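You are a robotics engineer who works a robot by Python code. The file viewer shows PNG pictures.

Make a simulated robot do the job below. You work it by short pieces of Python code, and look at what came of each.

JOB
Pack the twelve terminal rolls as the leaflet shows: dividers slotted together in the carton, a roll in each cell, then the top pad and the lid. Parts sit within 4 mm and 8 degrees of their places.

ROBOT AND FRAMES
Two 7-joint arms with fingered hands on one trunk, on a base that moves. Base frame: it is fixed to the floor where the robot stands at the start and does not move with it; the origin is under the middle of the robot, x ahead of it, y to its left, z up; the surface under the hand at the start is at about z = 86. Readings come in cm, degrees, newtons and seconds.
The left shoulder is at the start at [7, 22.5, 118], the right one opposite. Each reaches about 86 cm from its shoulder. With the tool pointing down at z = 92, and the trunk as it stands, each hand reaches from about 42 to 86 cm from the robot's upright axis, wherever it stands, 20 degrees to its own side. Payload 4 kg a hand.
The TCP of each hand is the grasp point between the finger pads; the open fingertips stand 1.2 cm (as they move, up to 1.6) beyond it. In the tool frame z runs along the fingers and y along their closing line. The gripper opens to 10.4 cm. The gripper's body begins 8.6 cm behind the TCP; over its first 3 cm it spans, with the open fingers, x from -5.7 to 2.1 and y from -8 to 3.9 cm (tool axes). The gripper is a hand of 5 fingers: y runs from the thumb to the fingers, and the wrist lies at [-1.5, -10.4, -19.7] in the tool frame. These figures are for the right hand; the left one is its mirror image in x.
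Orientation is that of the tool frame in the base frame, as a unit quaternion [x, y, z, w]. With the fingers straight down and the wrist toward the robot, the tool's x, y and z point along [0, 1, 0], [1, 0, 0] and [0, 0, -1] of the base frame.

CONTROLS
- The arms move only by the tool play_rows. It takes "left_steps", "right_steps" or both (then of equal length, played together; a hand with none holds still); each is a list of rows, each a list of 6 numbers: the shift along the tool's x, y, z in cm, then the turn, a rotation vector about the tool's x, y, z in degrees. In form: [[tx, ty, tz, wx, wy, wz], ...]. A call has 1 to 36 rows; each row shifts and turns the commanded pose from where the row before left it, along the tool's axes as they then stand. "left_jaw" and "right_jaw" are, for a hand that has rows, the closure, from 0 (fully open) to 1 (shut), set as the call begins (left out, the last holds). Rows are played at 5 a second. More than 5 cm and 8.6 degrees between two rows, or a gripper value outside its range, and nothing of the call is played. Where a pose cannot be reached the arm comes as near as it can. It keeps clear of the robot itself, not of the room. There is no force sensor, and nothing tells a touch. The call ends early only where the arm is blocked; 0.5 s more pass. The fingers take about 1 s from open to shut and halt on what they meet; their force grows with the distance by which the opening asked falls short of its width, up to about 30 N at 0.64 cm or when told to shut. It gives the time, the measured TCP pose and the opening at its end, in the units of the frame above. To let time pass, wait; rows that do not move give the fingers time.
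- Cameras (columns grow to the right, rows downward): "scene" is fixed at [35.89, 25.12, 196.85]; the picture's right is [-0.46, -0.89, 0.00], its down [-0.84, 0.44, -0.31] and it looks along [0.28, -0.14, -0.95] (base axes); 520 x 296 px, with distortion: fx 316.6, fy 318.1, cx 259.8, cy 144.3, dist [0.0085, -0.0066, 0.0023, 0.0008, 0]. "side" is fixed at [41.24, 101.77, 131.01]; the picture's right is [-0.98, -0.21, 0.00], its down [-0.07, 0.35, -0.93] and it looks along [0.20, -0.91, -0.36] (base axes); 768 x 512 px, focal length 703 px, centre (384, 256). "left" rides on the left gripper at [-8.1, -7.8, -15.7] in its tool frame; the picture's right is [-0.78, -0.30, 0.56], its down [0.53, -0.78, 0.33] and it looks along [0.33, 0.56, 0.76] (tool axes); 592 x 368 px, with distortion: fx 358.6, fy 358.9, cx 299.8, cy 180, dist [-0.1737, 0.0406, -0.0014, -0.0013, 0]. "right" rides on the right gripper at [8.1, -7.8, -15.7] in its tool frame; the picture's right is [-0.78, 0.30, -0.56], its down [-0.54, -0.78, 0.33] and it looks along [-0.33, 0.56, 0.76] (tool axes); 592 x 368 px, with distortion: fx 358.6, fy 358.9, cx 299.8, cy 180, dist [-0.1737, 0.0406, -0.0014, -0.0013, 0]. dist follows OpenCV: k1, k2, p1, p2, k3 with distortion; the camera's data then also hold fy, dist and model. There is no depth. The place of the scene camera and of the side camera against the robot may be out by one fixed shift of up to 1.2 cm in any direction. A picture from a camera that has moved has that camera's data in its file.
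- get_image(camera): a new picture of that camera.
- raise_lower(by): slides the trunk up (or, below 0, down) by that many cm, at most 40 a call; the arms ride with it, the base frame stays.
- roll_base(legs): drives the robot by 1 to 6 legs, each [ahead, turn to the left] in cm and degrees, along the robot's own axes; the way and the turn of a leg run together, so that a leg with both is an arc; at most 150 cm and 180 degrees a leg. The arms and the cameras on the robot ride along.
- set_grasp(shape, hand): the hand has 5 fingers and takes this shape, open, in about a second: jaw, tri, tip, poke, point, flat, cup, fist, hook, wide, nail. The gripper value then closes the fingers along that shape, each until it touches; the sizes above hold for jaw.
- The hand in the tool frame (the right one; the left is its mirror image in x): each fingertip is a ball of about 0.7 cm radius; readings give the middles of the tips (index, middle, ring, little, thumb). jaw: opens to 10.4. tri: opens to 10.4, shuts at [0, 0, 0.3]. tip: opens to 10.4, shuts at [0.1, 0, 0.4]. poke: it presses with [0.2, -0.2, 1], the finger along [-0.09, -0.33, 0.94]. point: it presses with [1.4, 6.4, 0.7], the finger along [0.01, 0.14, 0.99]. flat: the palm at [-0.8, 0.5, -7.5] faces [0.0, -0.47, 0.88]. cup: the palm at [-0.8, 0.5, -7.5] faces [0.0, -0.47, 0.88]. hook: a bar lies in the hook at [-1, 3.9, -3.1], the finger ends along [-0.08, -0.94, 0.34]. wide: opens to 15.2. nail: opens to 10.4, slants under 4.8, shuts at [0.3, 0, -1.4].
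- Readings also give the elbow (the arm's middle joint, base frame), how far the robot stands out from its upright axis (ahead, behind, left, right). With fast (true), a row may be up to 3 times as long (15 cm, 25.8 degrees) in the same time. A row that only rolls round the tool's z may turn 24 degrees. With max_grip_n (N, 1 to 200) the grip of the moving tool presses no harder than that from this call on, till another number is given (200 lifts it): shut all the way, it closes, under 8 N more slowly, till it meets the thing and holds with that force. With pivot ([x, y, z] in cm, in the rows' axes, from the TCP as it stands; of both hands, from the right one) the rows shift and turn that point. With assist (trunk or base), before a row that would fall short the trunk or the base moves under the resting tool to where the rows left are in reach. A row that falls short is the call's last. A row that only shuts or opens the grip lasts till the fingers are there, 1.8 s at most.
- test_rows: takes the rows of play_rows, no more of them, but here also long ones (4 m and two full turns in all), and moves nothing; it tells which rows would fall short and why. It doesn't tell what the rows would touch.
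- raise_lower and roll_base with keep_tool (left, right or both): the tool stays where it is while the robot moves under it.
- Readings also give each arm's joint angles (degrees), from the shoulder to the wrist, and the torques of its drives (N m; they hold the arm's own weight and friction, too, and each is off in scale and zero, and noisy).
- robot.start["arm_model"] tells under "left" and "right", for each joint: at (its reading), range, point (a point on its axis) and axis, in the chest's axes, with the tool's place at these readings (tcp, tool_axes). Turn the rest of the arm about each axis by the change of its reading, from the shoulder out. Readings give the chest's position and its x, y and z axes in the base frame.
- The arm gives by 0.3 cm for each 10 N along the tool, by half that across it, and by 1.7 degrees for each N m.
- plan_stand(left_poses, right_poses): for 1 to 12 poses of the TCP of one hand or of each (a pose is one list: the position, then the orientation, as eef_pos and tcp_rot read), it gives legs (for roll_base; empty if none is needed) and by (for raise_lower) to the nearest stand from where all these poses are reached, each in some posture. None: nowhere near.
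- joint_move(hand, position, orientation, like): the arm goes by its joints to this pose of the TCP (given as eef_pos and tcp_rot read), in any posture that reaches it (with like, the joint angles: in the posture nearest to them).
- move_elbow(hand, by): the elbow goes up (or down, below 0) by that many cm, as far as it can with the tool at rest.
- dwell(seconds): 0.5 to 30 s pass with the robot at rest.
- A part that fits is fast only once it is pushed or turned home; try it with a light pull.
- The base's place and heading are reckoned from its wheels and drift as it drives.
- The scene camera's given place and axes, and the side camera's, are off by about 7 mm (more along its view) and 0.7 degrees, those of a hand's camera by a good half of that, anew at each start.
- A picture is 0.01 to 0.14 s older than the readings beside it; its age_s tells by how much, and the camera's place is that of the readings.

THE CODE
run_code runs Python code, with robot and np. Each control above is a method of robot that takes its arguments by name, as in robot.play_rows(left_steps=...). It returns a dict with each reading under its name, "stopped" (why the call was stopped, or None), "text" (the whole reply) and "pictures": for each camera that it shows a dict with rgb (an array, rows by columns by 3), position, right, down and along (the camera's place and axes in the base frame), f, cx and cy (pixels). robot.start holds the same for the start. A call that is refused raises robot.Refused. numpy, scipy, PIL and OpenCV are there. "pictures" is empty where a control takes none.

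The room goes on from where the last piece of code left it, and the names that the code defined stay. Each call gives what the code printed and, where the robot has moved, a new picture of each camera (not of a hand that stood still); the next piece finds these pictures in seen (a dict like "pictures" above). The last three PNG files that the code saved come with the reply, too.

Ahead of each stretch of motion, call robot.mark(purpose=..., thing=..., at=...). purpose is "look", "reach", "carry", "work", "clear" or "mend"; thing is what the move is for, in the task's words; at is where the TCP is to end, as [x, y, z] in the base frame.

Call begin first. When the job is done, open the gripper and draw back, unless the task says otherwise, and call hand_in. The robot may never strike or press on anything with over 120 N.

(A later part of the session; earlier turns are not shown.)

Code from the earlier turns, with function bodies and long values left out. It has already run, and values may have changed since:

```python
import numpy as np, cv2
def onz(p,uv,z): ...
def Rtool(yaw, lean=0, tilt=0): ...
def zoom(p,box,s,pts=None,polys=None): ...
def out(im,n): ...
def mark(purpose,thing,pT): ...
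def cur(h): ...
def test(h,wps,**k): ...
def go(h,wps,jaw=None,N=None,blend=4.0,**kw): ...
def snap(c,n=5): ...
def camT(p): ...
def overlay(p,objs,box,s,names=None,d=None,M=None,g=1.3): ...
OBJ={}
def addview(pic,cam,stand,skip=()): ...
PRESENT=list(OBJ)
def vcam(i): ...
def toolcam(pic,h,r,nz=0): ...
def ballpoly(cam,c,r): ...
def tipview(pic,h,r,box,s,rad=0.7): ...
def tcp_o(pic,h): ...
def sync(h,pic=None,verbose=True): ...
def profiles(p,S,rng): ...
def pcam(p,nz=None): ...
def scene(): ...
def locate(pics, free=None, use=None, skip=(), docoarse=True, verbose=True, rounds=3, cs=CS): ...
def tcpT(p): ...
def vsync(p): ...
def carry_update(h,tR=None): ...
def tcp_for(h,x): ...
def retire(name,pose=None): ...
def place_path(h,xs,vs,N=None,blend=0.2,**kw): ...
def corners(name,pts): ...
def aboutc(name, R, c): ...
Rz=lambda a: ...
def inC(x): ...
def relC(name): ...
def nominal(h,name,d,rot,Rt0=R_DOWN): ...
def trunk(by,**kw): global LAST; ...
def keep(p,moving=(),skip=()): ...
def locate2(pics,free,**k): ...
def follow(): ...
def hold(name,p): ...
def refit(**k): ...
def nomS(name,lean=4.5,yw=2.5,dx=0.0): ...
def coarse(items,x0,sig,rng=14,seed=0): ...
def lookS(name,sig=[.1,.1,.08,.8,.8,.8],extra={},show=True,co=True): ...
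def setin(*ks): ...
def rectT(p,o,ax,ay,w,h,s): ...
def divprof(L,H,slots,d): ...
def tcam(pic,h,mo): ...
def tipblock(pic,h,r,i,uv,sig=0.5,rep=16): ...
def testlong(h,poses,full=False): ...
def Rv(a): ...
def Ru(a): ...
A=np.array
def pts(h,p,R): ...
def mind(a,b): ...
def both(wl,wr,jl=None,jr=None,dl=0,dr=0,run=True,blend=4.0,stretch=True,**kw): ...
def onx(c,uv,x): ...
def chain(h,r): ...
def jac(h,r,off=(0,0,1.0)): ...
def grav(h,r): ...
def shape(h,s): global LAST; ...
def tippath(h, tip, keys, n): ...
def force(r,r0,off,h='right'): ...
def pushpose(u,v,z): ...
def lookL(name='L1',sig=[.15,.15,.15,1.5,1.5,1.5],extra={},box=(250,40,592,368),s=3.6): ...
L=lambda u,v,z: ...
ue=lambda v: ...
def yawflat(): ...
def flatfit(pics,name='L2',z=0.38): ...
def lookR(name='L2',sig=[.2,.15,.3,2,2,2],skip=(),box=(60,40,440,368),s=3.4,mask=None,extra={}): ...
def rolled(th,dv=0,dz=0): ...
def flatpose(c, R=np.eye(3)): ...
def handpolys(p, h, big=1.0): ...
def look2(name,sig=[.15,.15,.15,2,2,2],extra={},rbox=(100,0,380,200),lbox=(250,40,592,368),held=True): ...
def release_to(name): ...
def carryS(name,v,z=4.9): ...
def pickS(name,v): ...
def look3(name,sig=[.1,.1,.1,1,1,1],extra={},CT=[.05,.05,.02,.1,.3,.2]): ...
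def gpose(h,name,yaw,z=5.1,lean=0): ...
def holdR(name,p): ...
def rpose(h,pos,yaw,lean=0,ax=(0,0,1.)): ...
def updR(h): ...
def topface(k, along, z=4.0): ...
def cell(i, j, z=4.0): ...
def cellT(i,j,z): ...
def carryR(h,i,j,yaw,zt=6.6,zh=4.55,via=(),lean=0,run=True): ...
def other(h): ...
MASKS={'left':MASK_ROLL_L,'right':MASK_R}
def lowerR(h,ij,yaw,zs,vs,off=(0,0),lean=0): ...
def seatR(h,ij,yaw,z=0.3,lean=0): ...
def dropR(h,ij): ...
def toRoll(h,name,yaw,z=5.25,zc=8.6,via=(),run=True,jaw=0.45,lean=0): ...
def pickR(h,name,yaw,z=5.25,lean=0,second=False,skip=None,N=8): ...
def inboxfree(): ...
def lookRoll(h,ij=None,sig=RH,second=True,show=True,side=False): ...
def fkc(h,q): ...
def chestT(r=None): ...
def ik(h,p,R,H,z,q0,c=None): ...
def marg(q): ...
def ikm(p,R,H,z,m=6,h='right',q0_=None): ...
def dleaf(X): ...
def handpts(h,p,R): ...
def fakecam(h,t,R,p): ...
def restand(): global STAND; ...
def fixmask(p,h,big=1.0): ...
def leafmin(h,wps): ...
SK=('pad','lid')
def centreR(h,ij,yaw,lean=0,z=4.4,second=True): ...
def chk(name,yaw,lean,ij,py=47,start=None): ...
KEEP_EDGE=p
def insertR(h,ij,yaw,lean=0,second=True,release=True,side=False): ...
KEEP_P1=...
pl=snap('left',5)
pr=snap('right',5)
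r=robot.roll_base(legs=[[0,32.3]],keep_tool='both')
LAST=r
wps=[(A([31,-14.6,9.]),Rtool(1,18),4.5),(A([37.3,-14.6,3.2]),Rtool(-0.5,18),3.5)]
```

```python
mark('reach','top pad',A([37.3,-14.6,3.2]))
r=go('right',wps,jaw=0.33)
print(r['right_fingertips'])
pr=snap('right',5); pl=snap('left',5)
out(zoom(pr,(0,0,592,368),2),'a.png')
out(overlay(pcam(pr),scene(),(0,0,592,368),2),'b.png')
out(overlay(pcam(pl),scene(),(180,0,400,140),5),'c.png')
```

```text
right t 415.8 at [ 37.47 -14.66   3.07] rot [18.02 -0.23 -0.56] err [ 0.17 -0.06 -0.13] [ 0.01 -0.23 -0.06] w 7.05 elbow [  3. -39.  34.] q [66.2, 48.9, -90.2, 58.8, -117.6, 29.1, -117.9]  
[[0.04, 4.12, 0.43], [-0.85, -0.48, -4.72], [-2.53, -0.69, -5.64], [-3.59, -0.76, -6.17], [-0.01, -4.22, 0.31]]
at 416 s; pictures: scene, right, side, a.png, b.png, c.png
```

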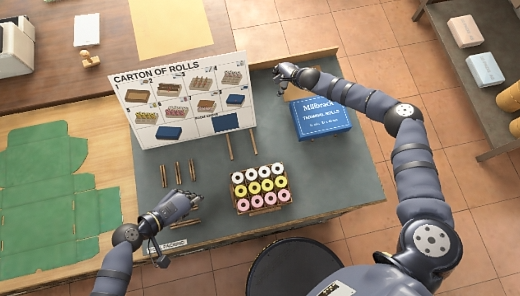

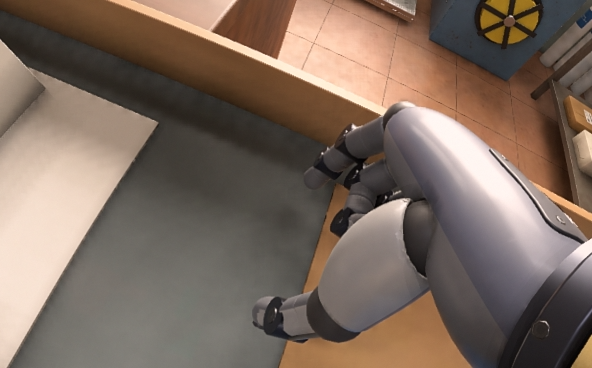

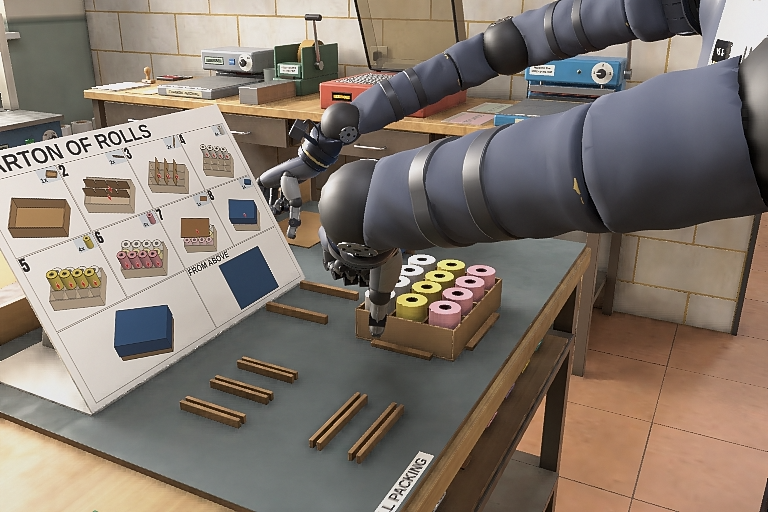

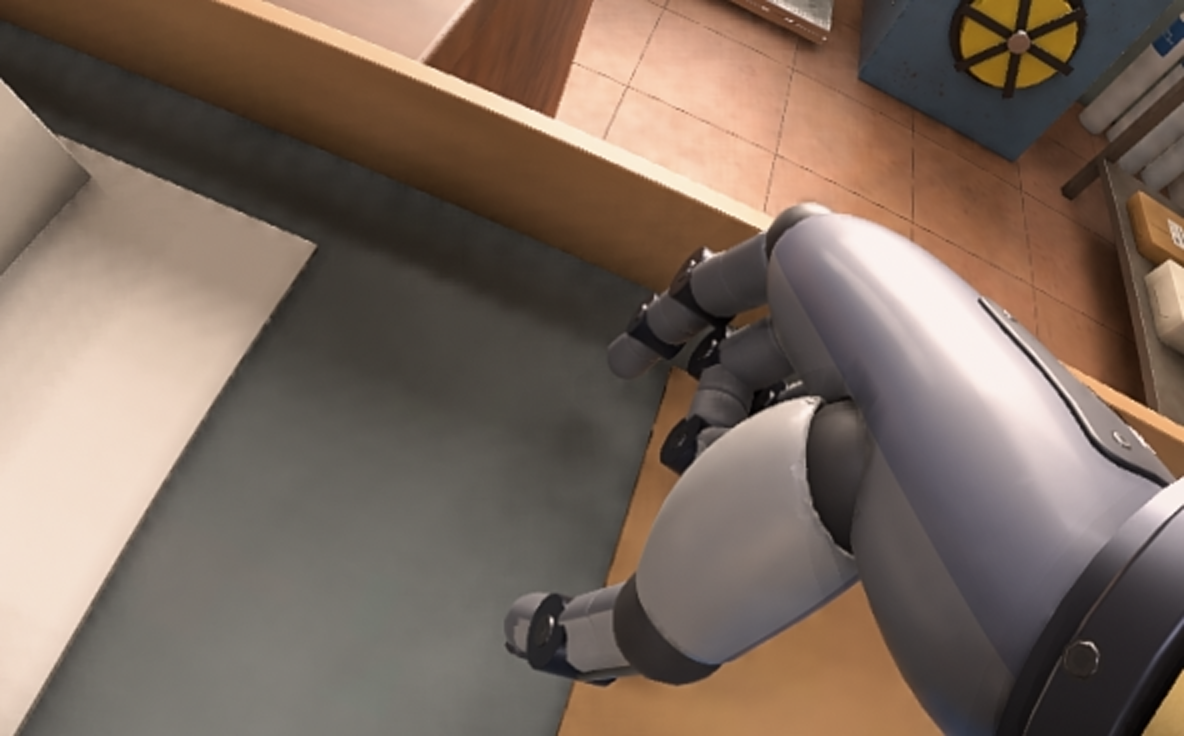

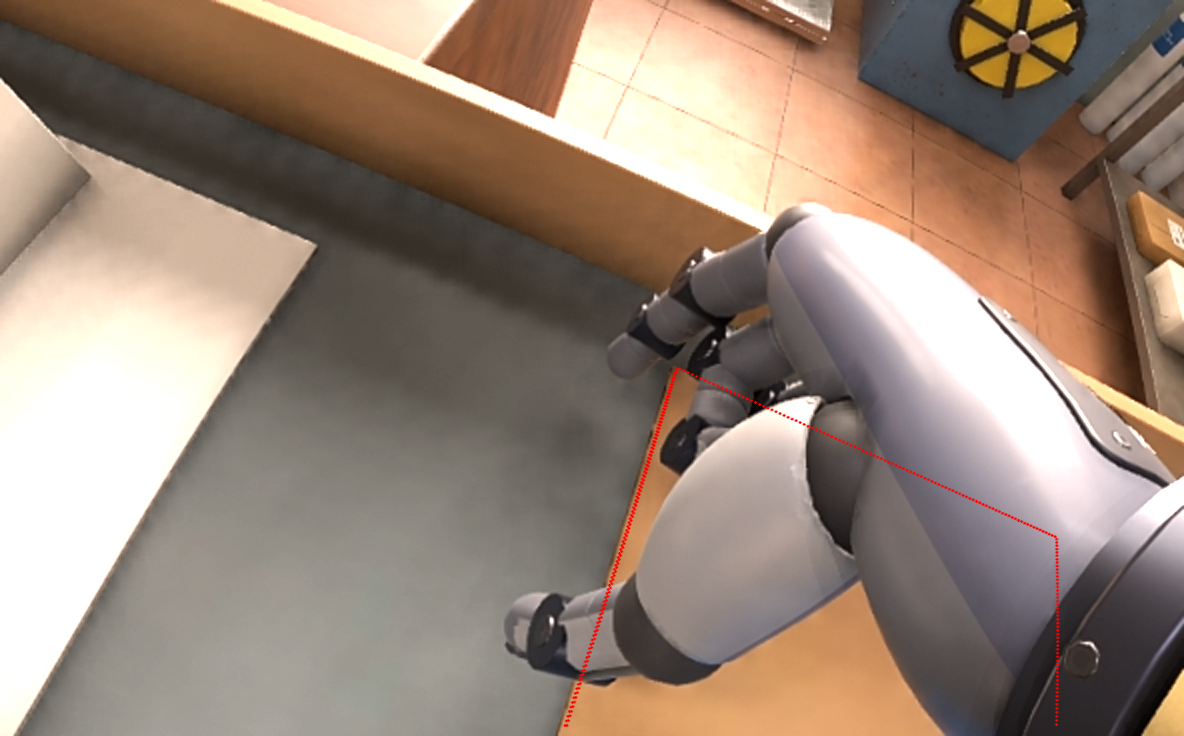

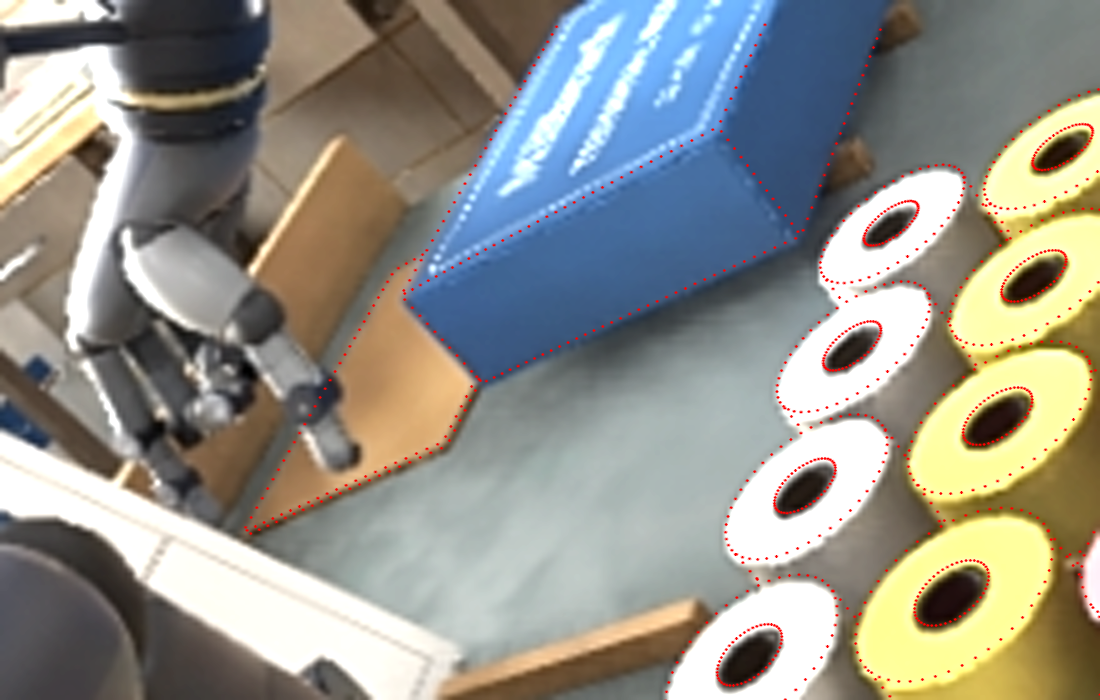

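```python
def padTCP(c,yaw,lean,z=1.0):
    vv=A([-np.sin(np.radians(yaw)),np.cos(np.radians(yaw))])
    xy=A(c)+9.13*vv
    return A([xy[0],xy[1],z]),Rtool(yaw,lean,-0.6)
r_air=LAST
p1,R1=padTCP((37.3,-24.6),-0.7,18,1.02)
p2,R2=padTCP((37.3,-27.0),-1.2,17.5,1.0)
p3,R3=padTCP((37.2,-32.0),-3.6,15.5,1.0)
print(p1,p2,p3)
mark('work','top pad',p3)
wps=[(p1,R1,1.2,0.3),(p2,R2,0.9),(p3,R3,1.2)]
r=go('right',wps)
print(r['right_fingertips'])
try: print(force(r,r_air,A([0,0,0.]),'right'))
except Exception as e: print(e)
pr=snap('right',5); pl=snap('left',5); ps=snap('scene',5)
out(zoom(ps,(260,40,400,160),8),'a.png')
out(overlay(pcam(pl),scene(),(180,0,400,140),5),'c.png')
```

```text
[ 37.41 -15.47   1.02] [ 37.49 -17.87   1.  ] [ 37.77 -22.89   1.  ]
right t 418.3 at [ 37.82 -22.73   1.07] rot [15.84 -0.59 -3.71] err [0.05 0.16 0.07] [ 0.33 -0.04  0.05] w 7.55 elbow [  2. -42.  34.] q [63.0, 54.3, -90.5, 57.1, -114.8, 25.3, -121.7]  
[[0.04, 4.12, 0.43], [-0.85, -0.48, -4.72], [-2.4, -0.68, -5.58], [-3.59, -0.76, -6.17], [-0.11, -4.82, 0.21]]
[-1.15  1.32 -0.95  0.08  0.    0.47 -0.17] force [-3.78  0.01  0.59] res [ 0.11  0.38 -0.12  0.08 -0.03 -0.1  -0.08]
None
at 418 s; pictures: scene, right, side, a.png, c.png
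```

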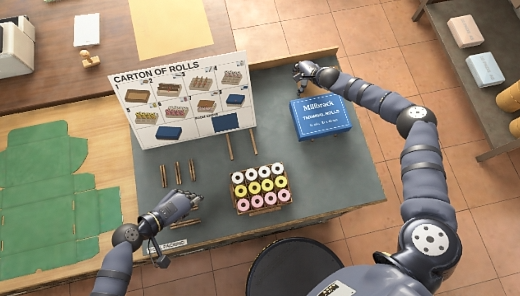

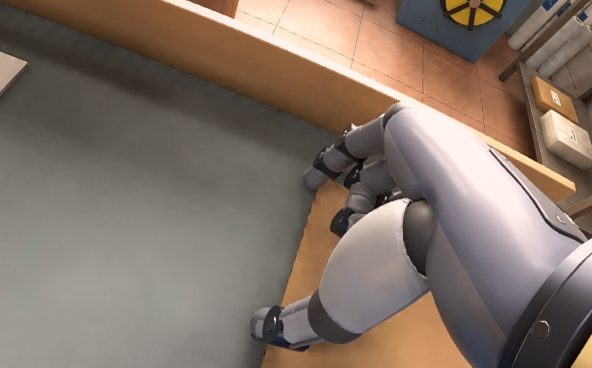

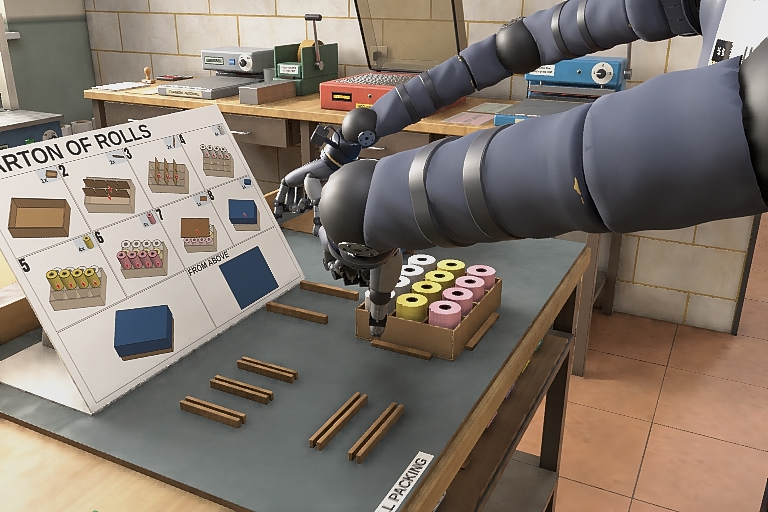

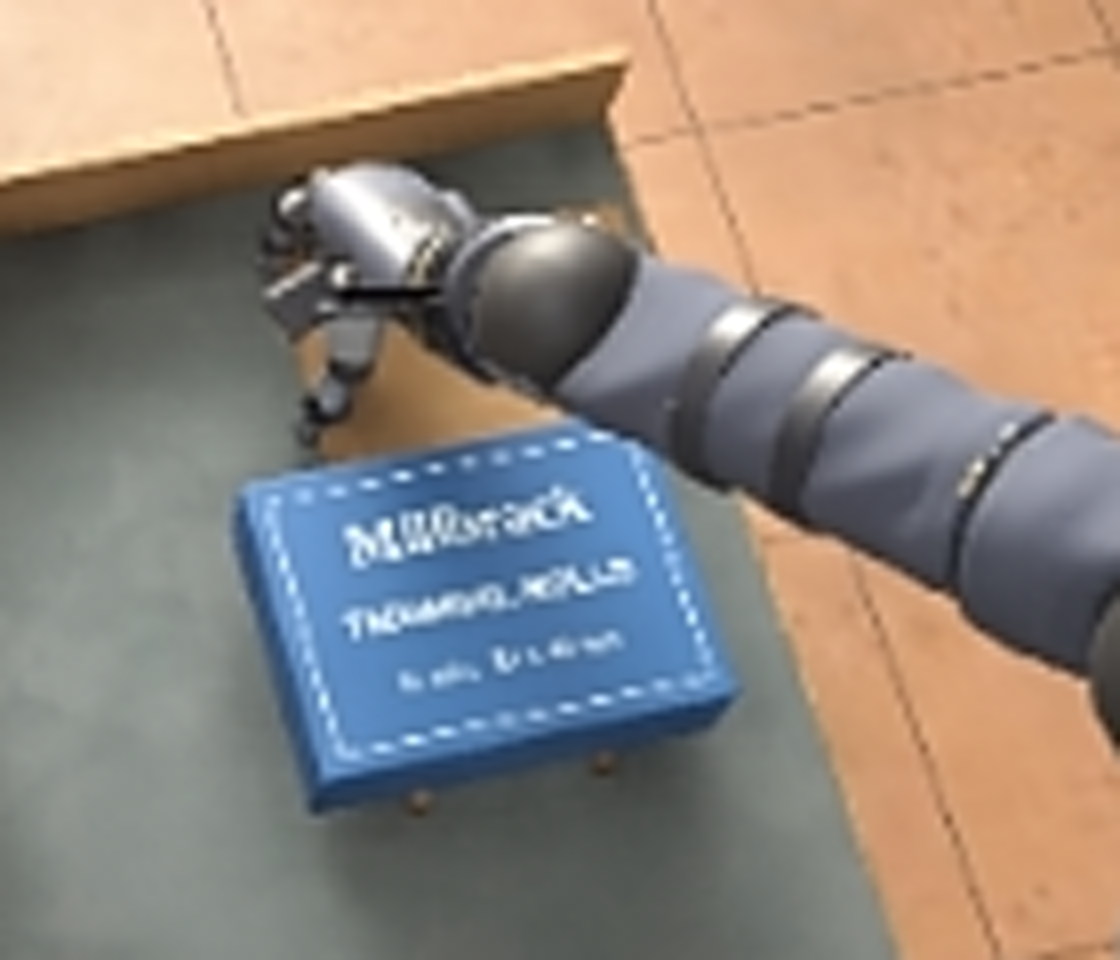

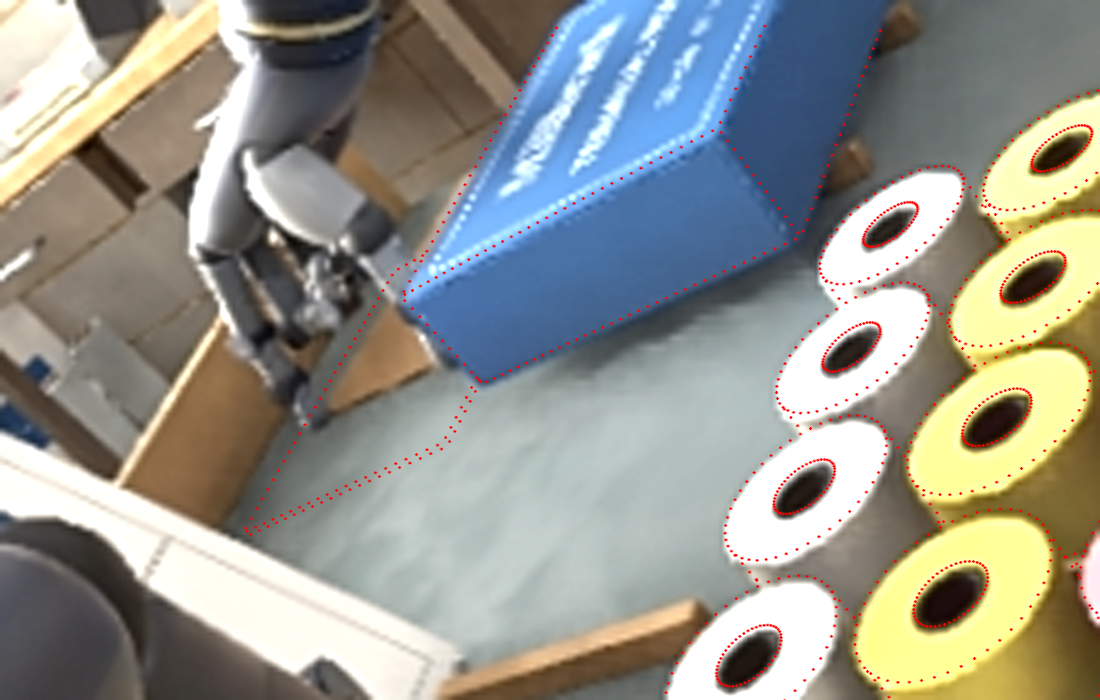

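```python
PR1,PL1,PS1=pr,pl,ps
out(zoom(pr,(230,130,400,368),5),'a.png')
out(zoom(pl,(225,30,290,95),16),'b.png')
out(zoom(ps,(310,50,360,90),22),'c.png')
```

```text
at 418 s; pictures: a.png, b.png, c.png
```

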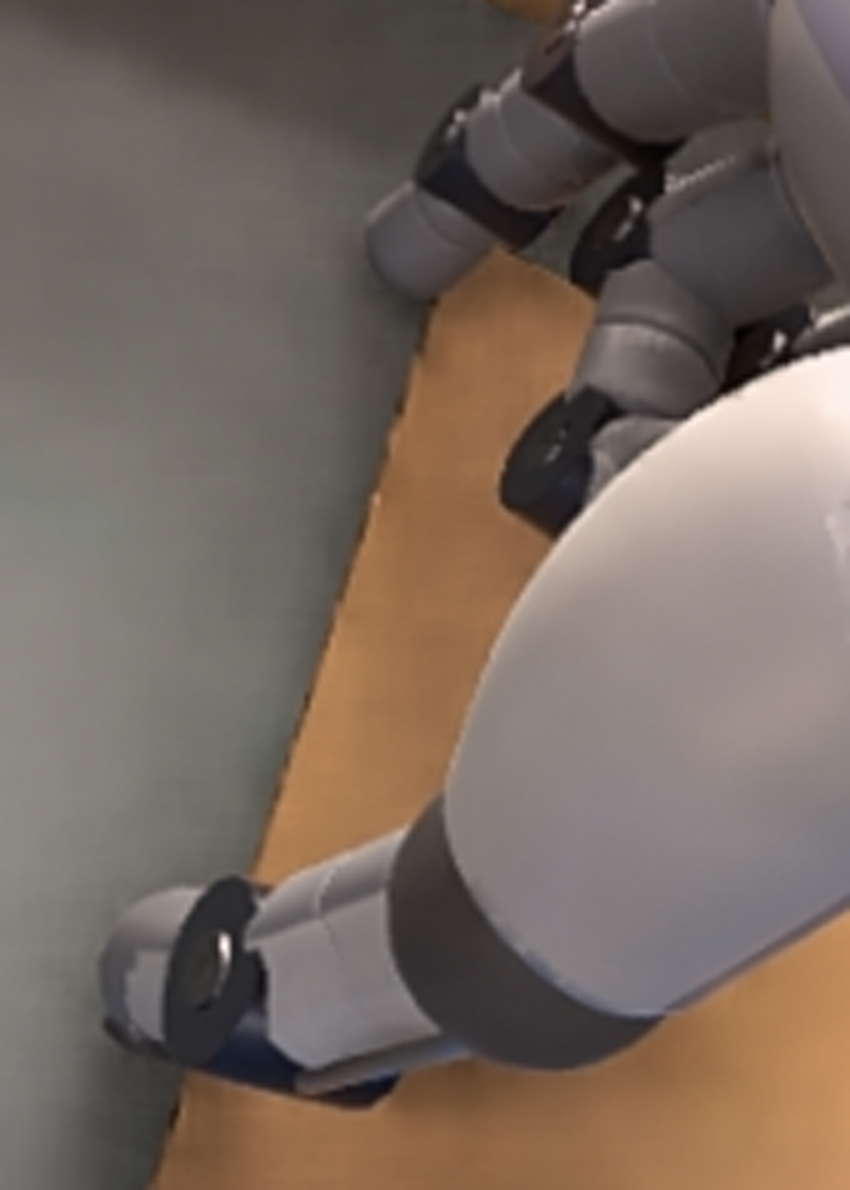

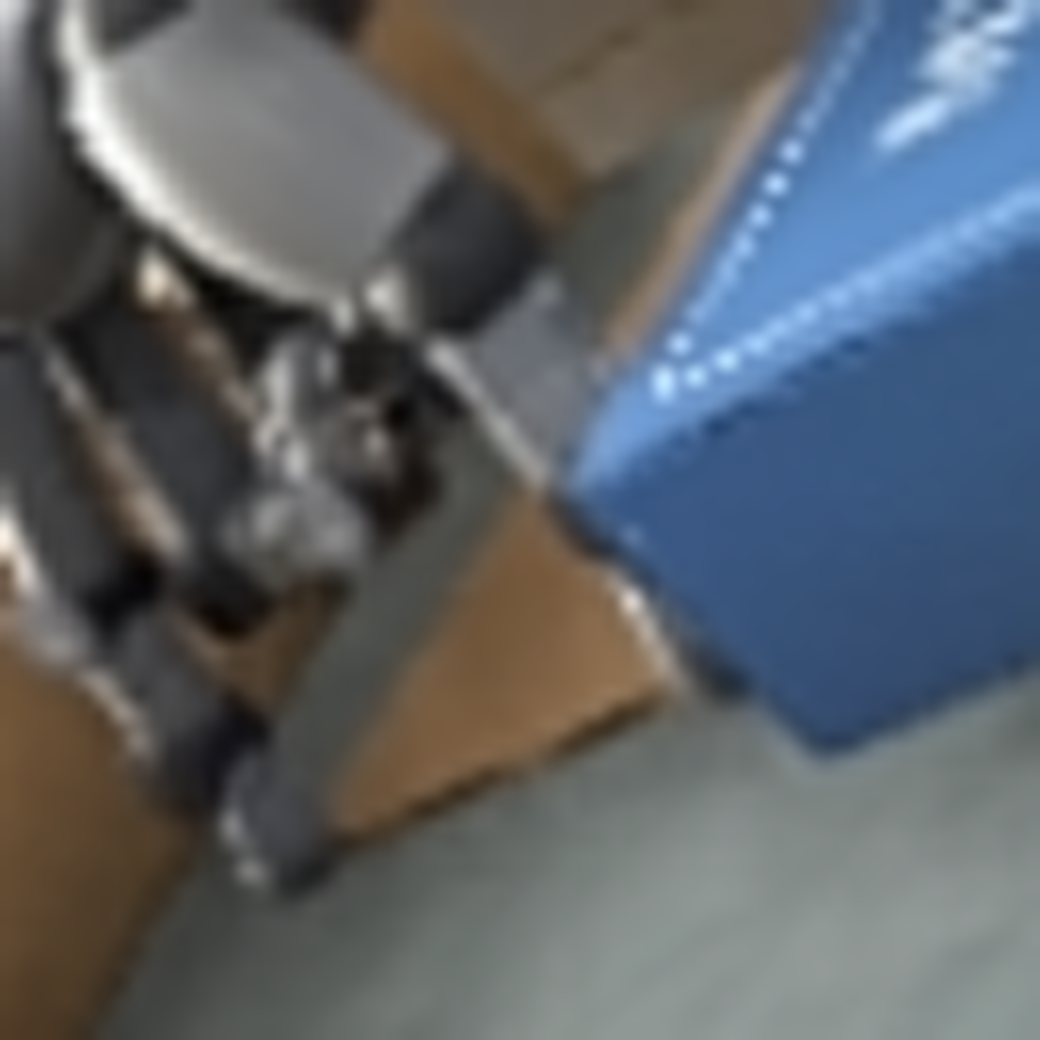

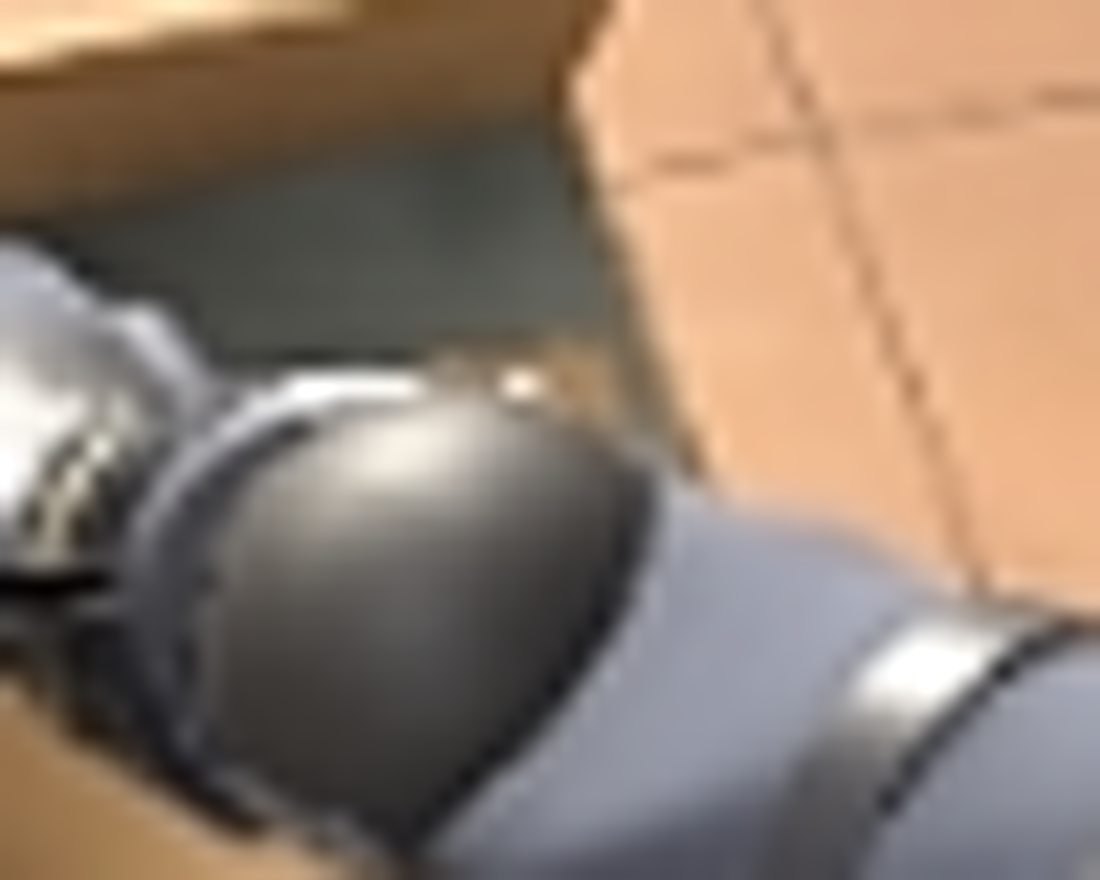

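```python
def z2p(box,s,xy): return (box[0]+(xy[0]+0.5)/s-0.5, box[1]+(xy[1]+0.5)/s-0.5)
b=(230,130,400,368)
c=pcam(pr)
for xy in [(428,330),(345,600),(258,870),(160,1175),(500,250),(590,295)]:
    print(xy, onz(c,z2p(b,5,xy),0.22))
b=(310,50,360,90); c=pcam(ps)
print('scene corner',onz(c,z2p(b,22,(602,338)),0.22))
for xy in [(572,110),(615,250),(660,380),(700,475)]:
    print('edge',onz(c,z2p(b,22,xy),0))
b=(260,40,400,160)
for xy in [(755,540),(825,750),(893,940)]:
    print('edge',onz(c,z2p(b,8,xy),0))
print('lid corners',[np.round(onz(c,z2p(b,8,xy),5.68),2) for xy in [(243,482),(320,778),(742,680)]])
out(overlay(c,scene(),(260,40,400,160),8),'a.png')
```

```text
(428, 330) [ 41.19 -23.46   0.22]
(345, 600) [ 37.46 -23.28   0.22]
(258, 870) [ 34.26 -23.1    0.22]
(160, 1175) [ 31.09 -22.93   0.22]
(500, 250) [ 42.71 -24.13   0.22]
(590, 295) [ 42.58 -25.45   0.22]
scene corner [ 41.86 -41.08   0.22]
edge [ 46.72 -42.06   0.  ]
edge [ 43.7  -41.95  -0.  ]
edge [ 40.92 -41.94  -0.  ]
edge [ 38.88 -42.06   0.  ]
edge [ 22.87 -42.05   0.  ]
edge [ 11.99 -41.88   0.  ]
edge [  2.62 -41.94   0.  ]
lid corners [array([ 28.51, -17.62,   5.68]), array([ 13.94, -17.33,   5.68]), array([ 14.33, -36.87,   5.68])]
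at 418 s; pictures: a.png
```

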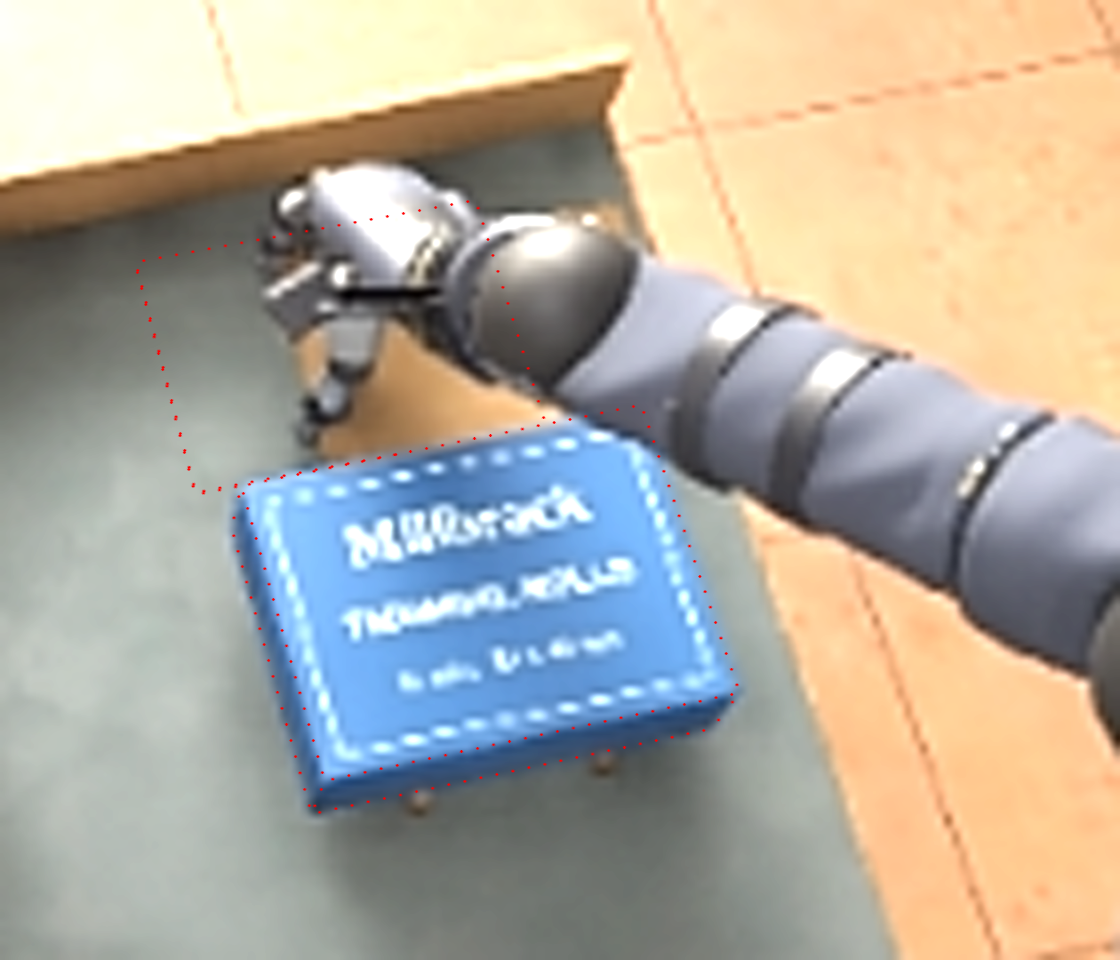

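```python
c=pcam(ps); b=(260,40,400,160)
for xy in [(420,800),(603,760)]:
    print(onz(c,z2p(b,8,xy),1.2), onz(c,z2p(b,8,(xy[0],xy[1]+14)),0))
c=pcam(pl); b=(180,0,400,140)
for xy in [(860,140),(873,172),(905,5),(921,33)]:
    print(onz(c,z2p(b,5,xy),1.2),onz(c,z2p(b,5,xy),0))
print(type(KEEP_P1),type(KEEP_EDGE))
for nm,k in (('a.png',KEEP_P1),('b.png',KEEP_EDGE)):
    try: out(zoom(k,(0,0,592,368),2),nm)
    except Exception as e: print(e)
OBJ['pad']=('pad',A([35.9,-31.94,0,0,0,-3.0]))
```

```text
[ 13.35 -22.5    1.2 ] [ 13.06 -22.63   0.  ]
[ 13.4  -31.24   1.2 ] [ 13.1  -31.44   0.  ]
[ 12.7  -22.07   1.2 ] [ 14.18 -24.7    0.  ]
[ 11.54 -19.52   1.2 ] [ 12.96 -22.01   0.  ]
[ 12.97 -30.81   1.2 ] [ 14.47 -33.89   0.  ]
[ 11.62 -27.84   1.2 ] [ 13.04 -30.76   0.  ]
<class 'dict'> <class 'dict'>
at 418 s; pictures: a.png, b.png
```

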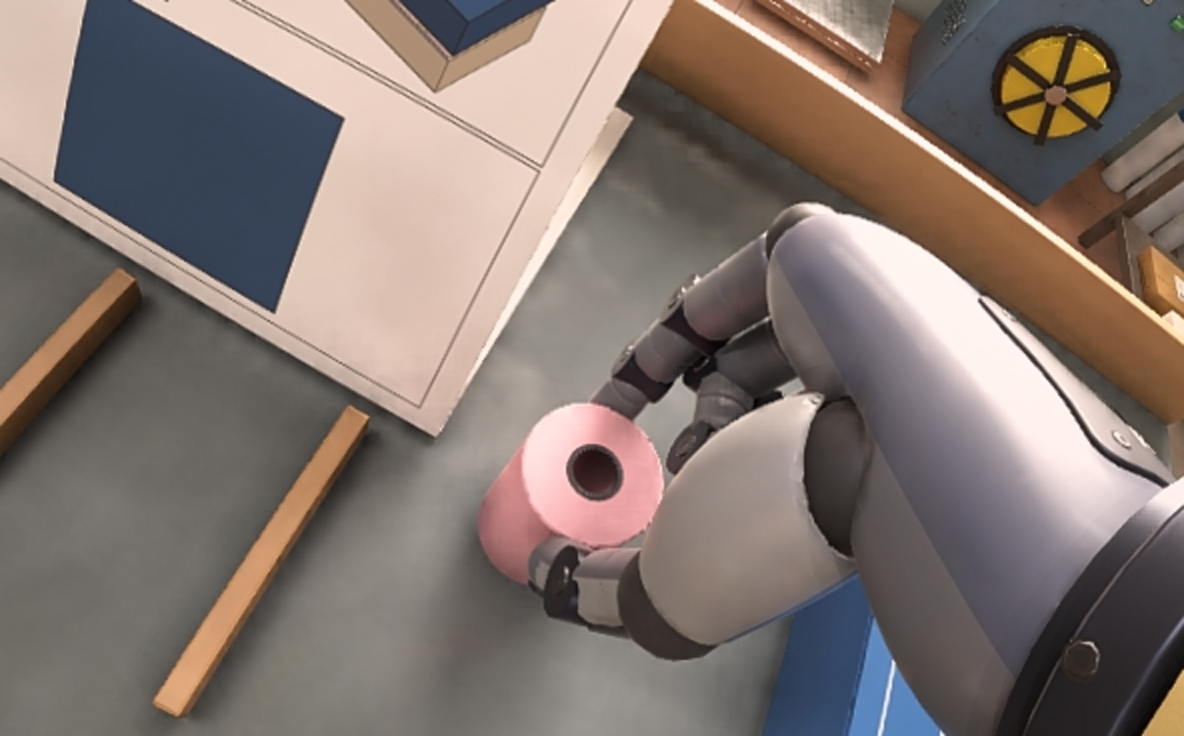

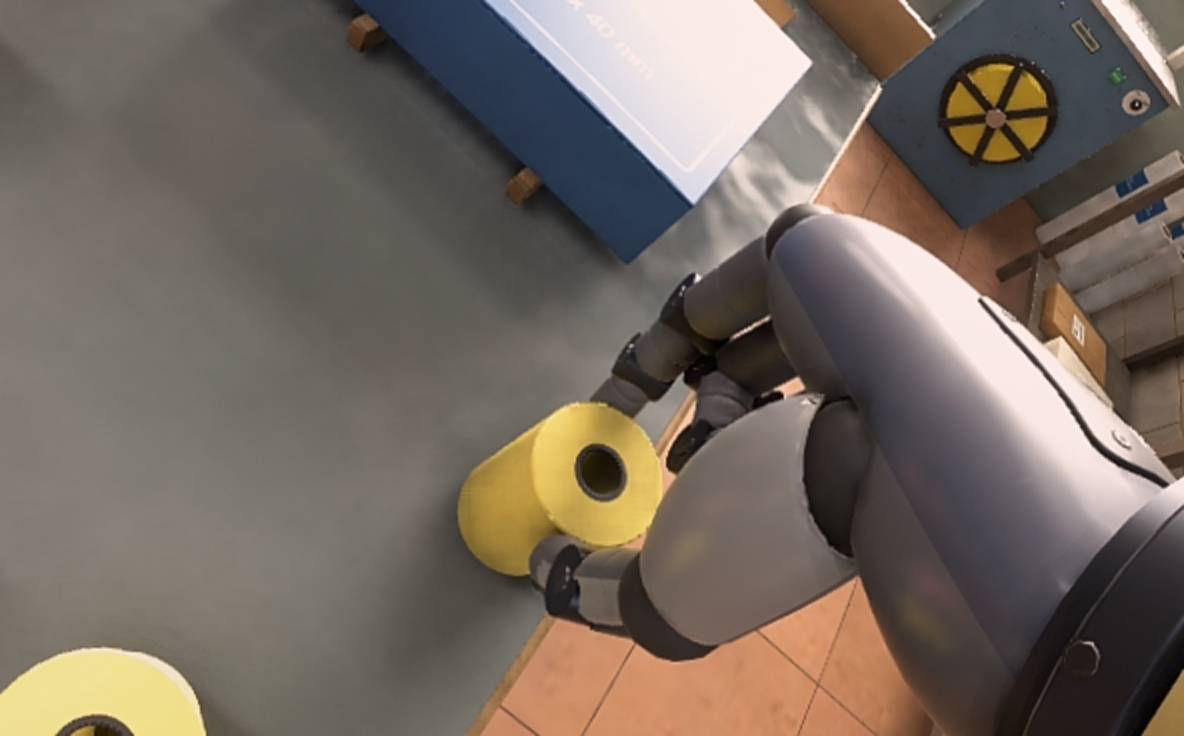

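```python
c=pcam(KEEP_EDGE)
for xy in [(468,735),(486,735),(545,618),(555,622),(690,395),(815,200),(880,88)]:
    print(xy,onz(c,z2p((0,0),2,xy),0.0))
R1=Rtool(-3,15.5,-0.6); R2=Rtool(-3,12,-0.6)
wps=[(A([36.8,-22.6,1.08]),R1,1.0,0.1),(A([36.8,-23.4,1.05]),R1,0.8),(A([37.0,-28.6,1.05]),Rtool(-3,13,-0.6),1.1)]
mark('work','top pad',A([37.0,-30.5,1.05]))
r=go('right',wps)
print(r['right_fingertips'])
pr=snap('right',5); ps=snap('scene',5)
out(zoom(pr,(230,130,400,368),5),'a.png')
out(zoom(ps,(260,40,400,160),8),'b.png')
```

```text
(468, 735) [ -3.04 -42.11   0.  ]
(486, 735) [ -2.72 -42.58   0.  ]
(545, 618) [  1.28 -42.08   0.  ]
(555, 622) [  1.4  -42.44   0.  ]
(690, 395) [ 12.26 -42.11   0.  ]
(815, 200) [ 28.99 -42.31   0.  ]
(880, 88) [ 46.07 -42.21   0.  ]
right t 420.4 at [ 37.13 -28.65   1.21] rot [13.14 -0.44 -3.12] err [ 0.13 -0.05  0.16] [0.15 0.13 0.02] w 6.74 elbow [  1. -45.  35.] q [63.2, 59.6, -93.2, 57.9, -107.7, 23.3, -130.5]  
[[-0.01, 4.14, 0.27], [-0.85, -0.48, -4.72], [-2.4, -0.68, -5.58], [-3.59, -0.76, -6.17], [-0.08, -4.32, 0.35]]
at 420 s; pictures: scene, right, side, a.png, b.png
```

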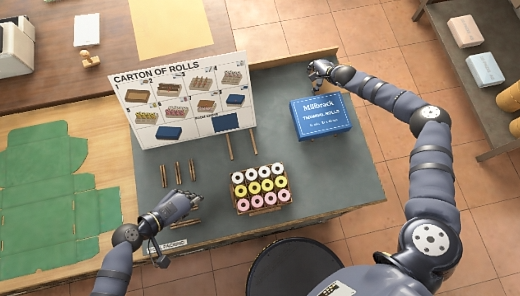

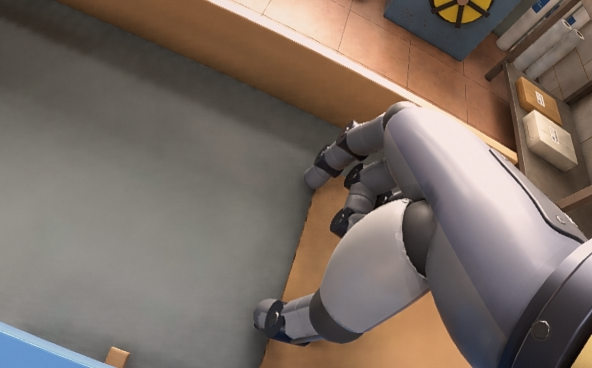

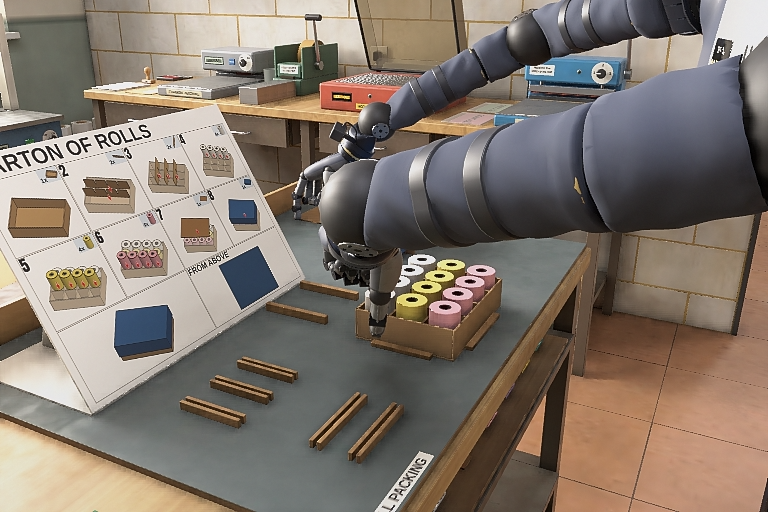

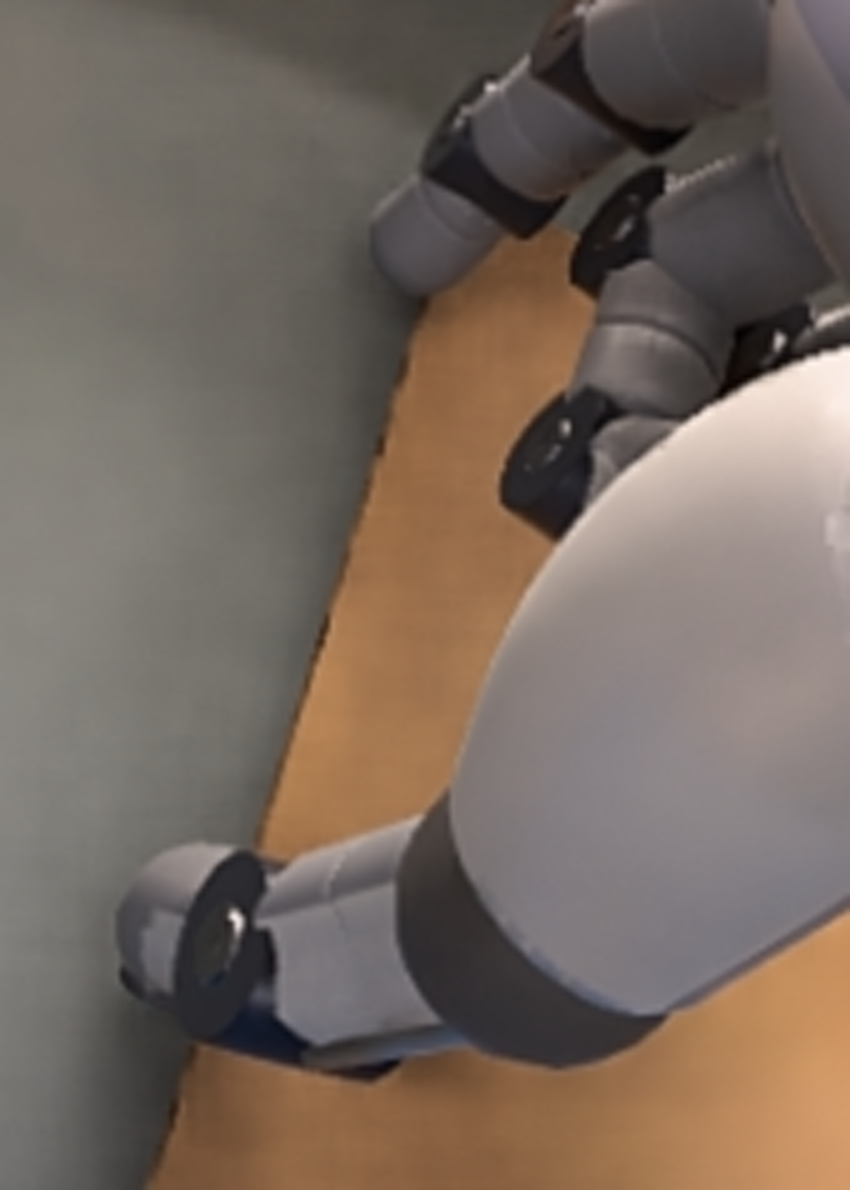

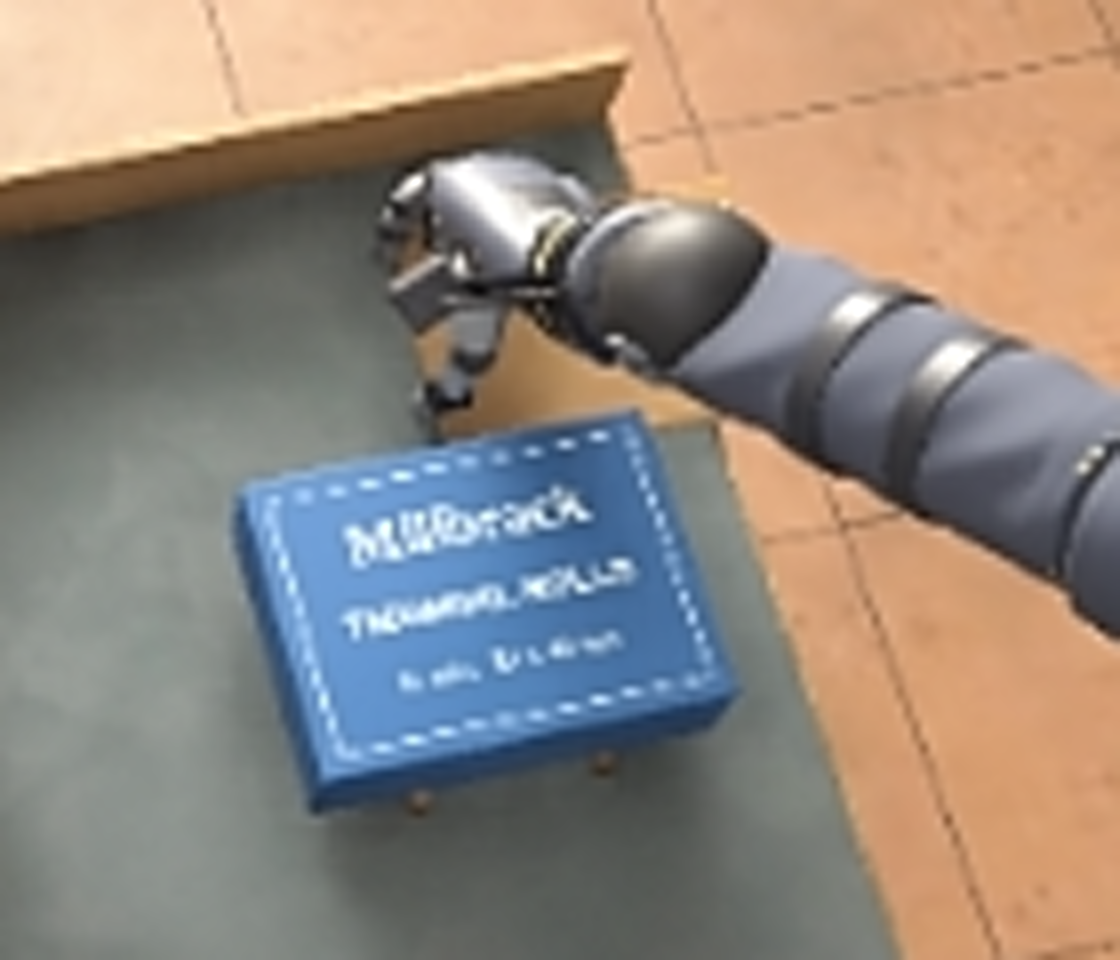

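```python
b=(230,130,400,368); c=pcam(pr)
for xy in [(418,330),(340,600),(262,840),(150,1175),(555,228),(578,238)]:
    print(xy, onz(c,z2p(b,5,xy),0.22))
print('batten',[np.round(onz(c,xy,1.2),2) for xy in [(111,347),(130,353)]])
b=(260,40,400,160); c=pcam(ps)
for xy in [(730,176),(660,433),(720,422)]:
    print(xy,onz(c,z2p(b,8,xy),0.22))
```

```text
(418, 330) [ 40.51 -29.16   0.22]
(340, 600) [ 36.82 -29.09   0.22]
(262, 840) [ 33.95 -28.96   0.22]
(150, 1175) [ 30.43 -28.78   0.22]
(555, 228) [ 42.8  -30.61   0.22]
(578, 238) [ 42.8  -30.96   0.22]
batten [array([ 29.04, -22.14,   1.2 ]), array([ 29.08, -22.97,   1.2 ])]
(730, 176) [ 42.13 -47.01   0.22]
(660, 433) [ 29.18 -39.24   0.22]
(720, 422) [ 29.12 -42.26   0.22]
at 420 s; pictures: none, as the robot has not moved
```

```python
OBJ['pad']=('pad',A([36.1,-39.75,0,0,0,-2.5]))
wps=[(A([37.05,-30.6,1.05]),Rtool(-3,12,-0.6),0.9)]
mark('work','top pad',A([37.05,-30.6,1.05]))
r=go('right',wps)
wps=[(A([37.05,-30.3,2.6]),Rtool(-3,11.5,-0.6),1.6,0.8),(A([36.6,-35,4.5]),Rtool(-3,7),3.5),(A([35.9,-44.1,3.4]),Rtool(-3,2),3.5)]
if test('right',wps):
    mark('reach','top pad',A([35.9,-44.1,3.4]))
    r=go('right',wps)
    r=shape('right','wide')
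    print(LAST['right_fingertips'],LAST['right_gripper_width'])
    pr=snap('right',5); ps=snap('scene',5)
    out(zoom(pr,(0,0,592,368),2),'a.png')
    out(overlay(pcam(pr),scene(),(0,0,592,368),2),'c.png')
    out(zoom(ps,(260,40,400,160),8),'b.png')
```

```text
right t 421.4 at [ 37.14 -30.56   1.18] rot [12.07 -0.35 -3.27] err [0.09 0.04 0.13] [ 0.08  0.23 -0.14] w 6.87 elbow [  0. -45.  35.] q [62.9, 61.1, -93.2, 57.6, -105.6, 23.1, -133.6]  
8 rows: every row is in reach
right t 423.3 at [ 35.97 -44.15   3.47] rot [ 2.08  0.33 -2.96] err [ 0.07 -0.05  0.07] [0.1  0.33 0.04] w 6.68 elbow [ -2. -50.  37.] q [62.5, 70.7, -92.2, 55.7, -96.4, 26.2, -153.8]  
right t 424.2 at [ 35.99 -44.16   3.44] rot [ 2.08  0.33 -2.96] err [ 0.09 -0.06  0.04] [0.1  0.33 0.04] w 14.97 elbow [ -2. -50.  37.] q [62.5, 70.6, -92.1, 55.6, -96.3, 26.2, -153.9]  
[[0.61, 7.94, -1.13], [-1.12, 7.72, -1.06], [-2.88, 7.37, -1.12], [-4.73, 6.9, -2.83], [0.0, -8.34, -1.4]]
[[0.61, 7.94, -1.13], [-1.12, 7.72, -1.06], [-2.88, 7.37, -1.12], [-4.73, 6.9, -2.83], [0.0, -8.34, -1.4]] 14.97
at 424 s; pictures: scene, right, side, a.png, c.png, b.png
```

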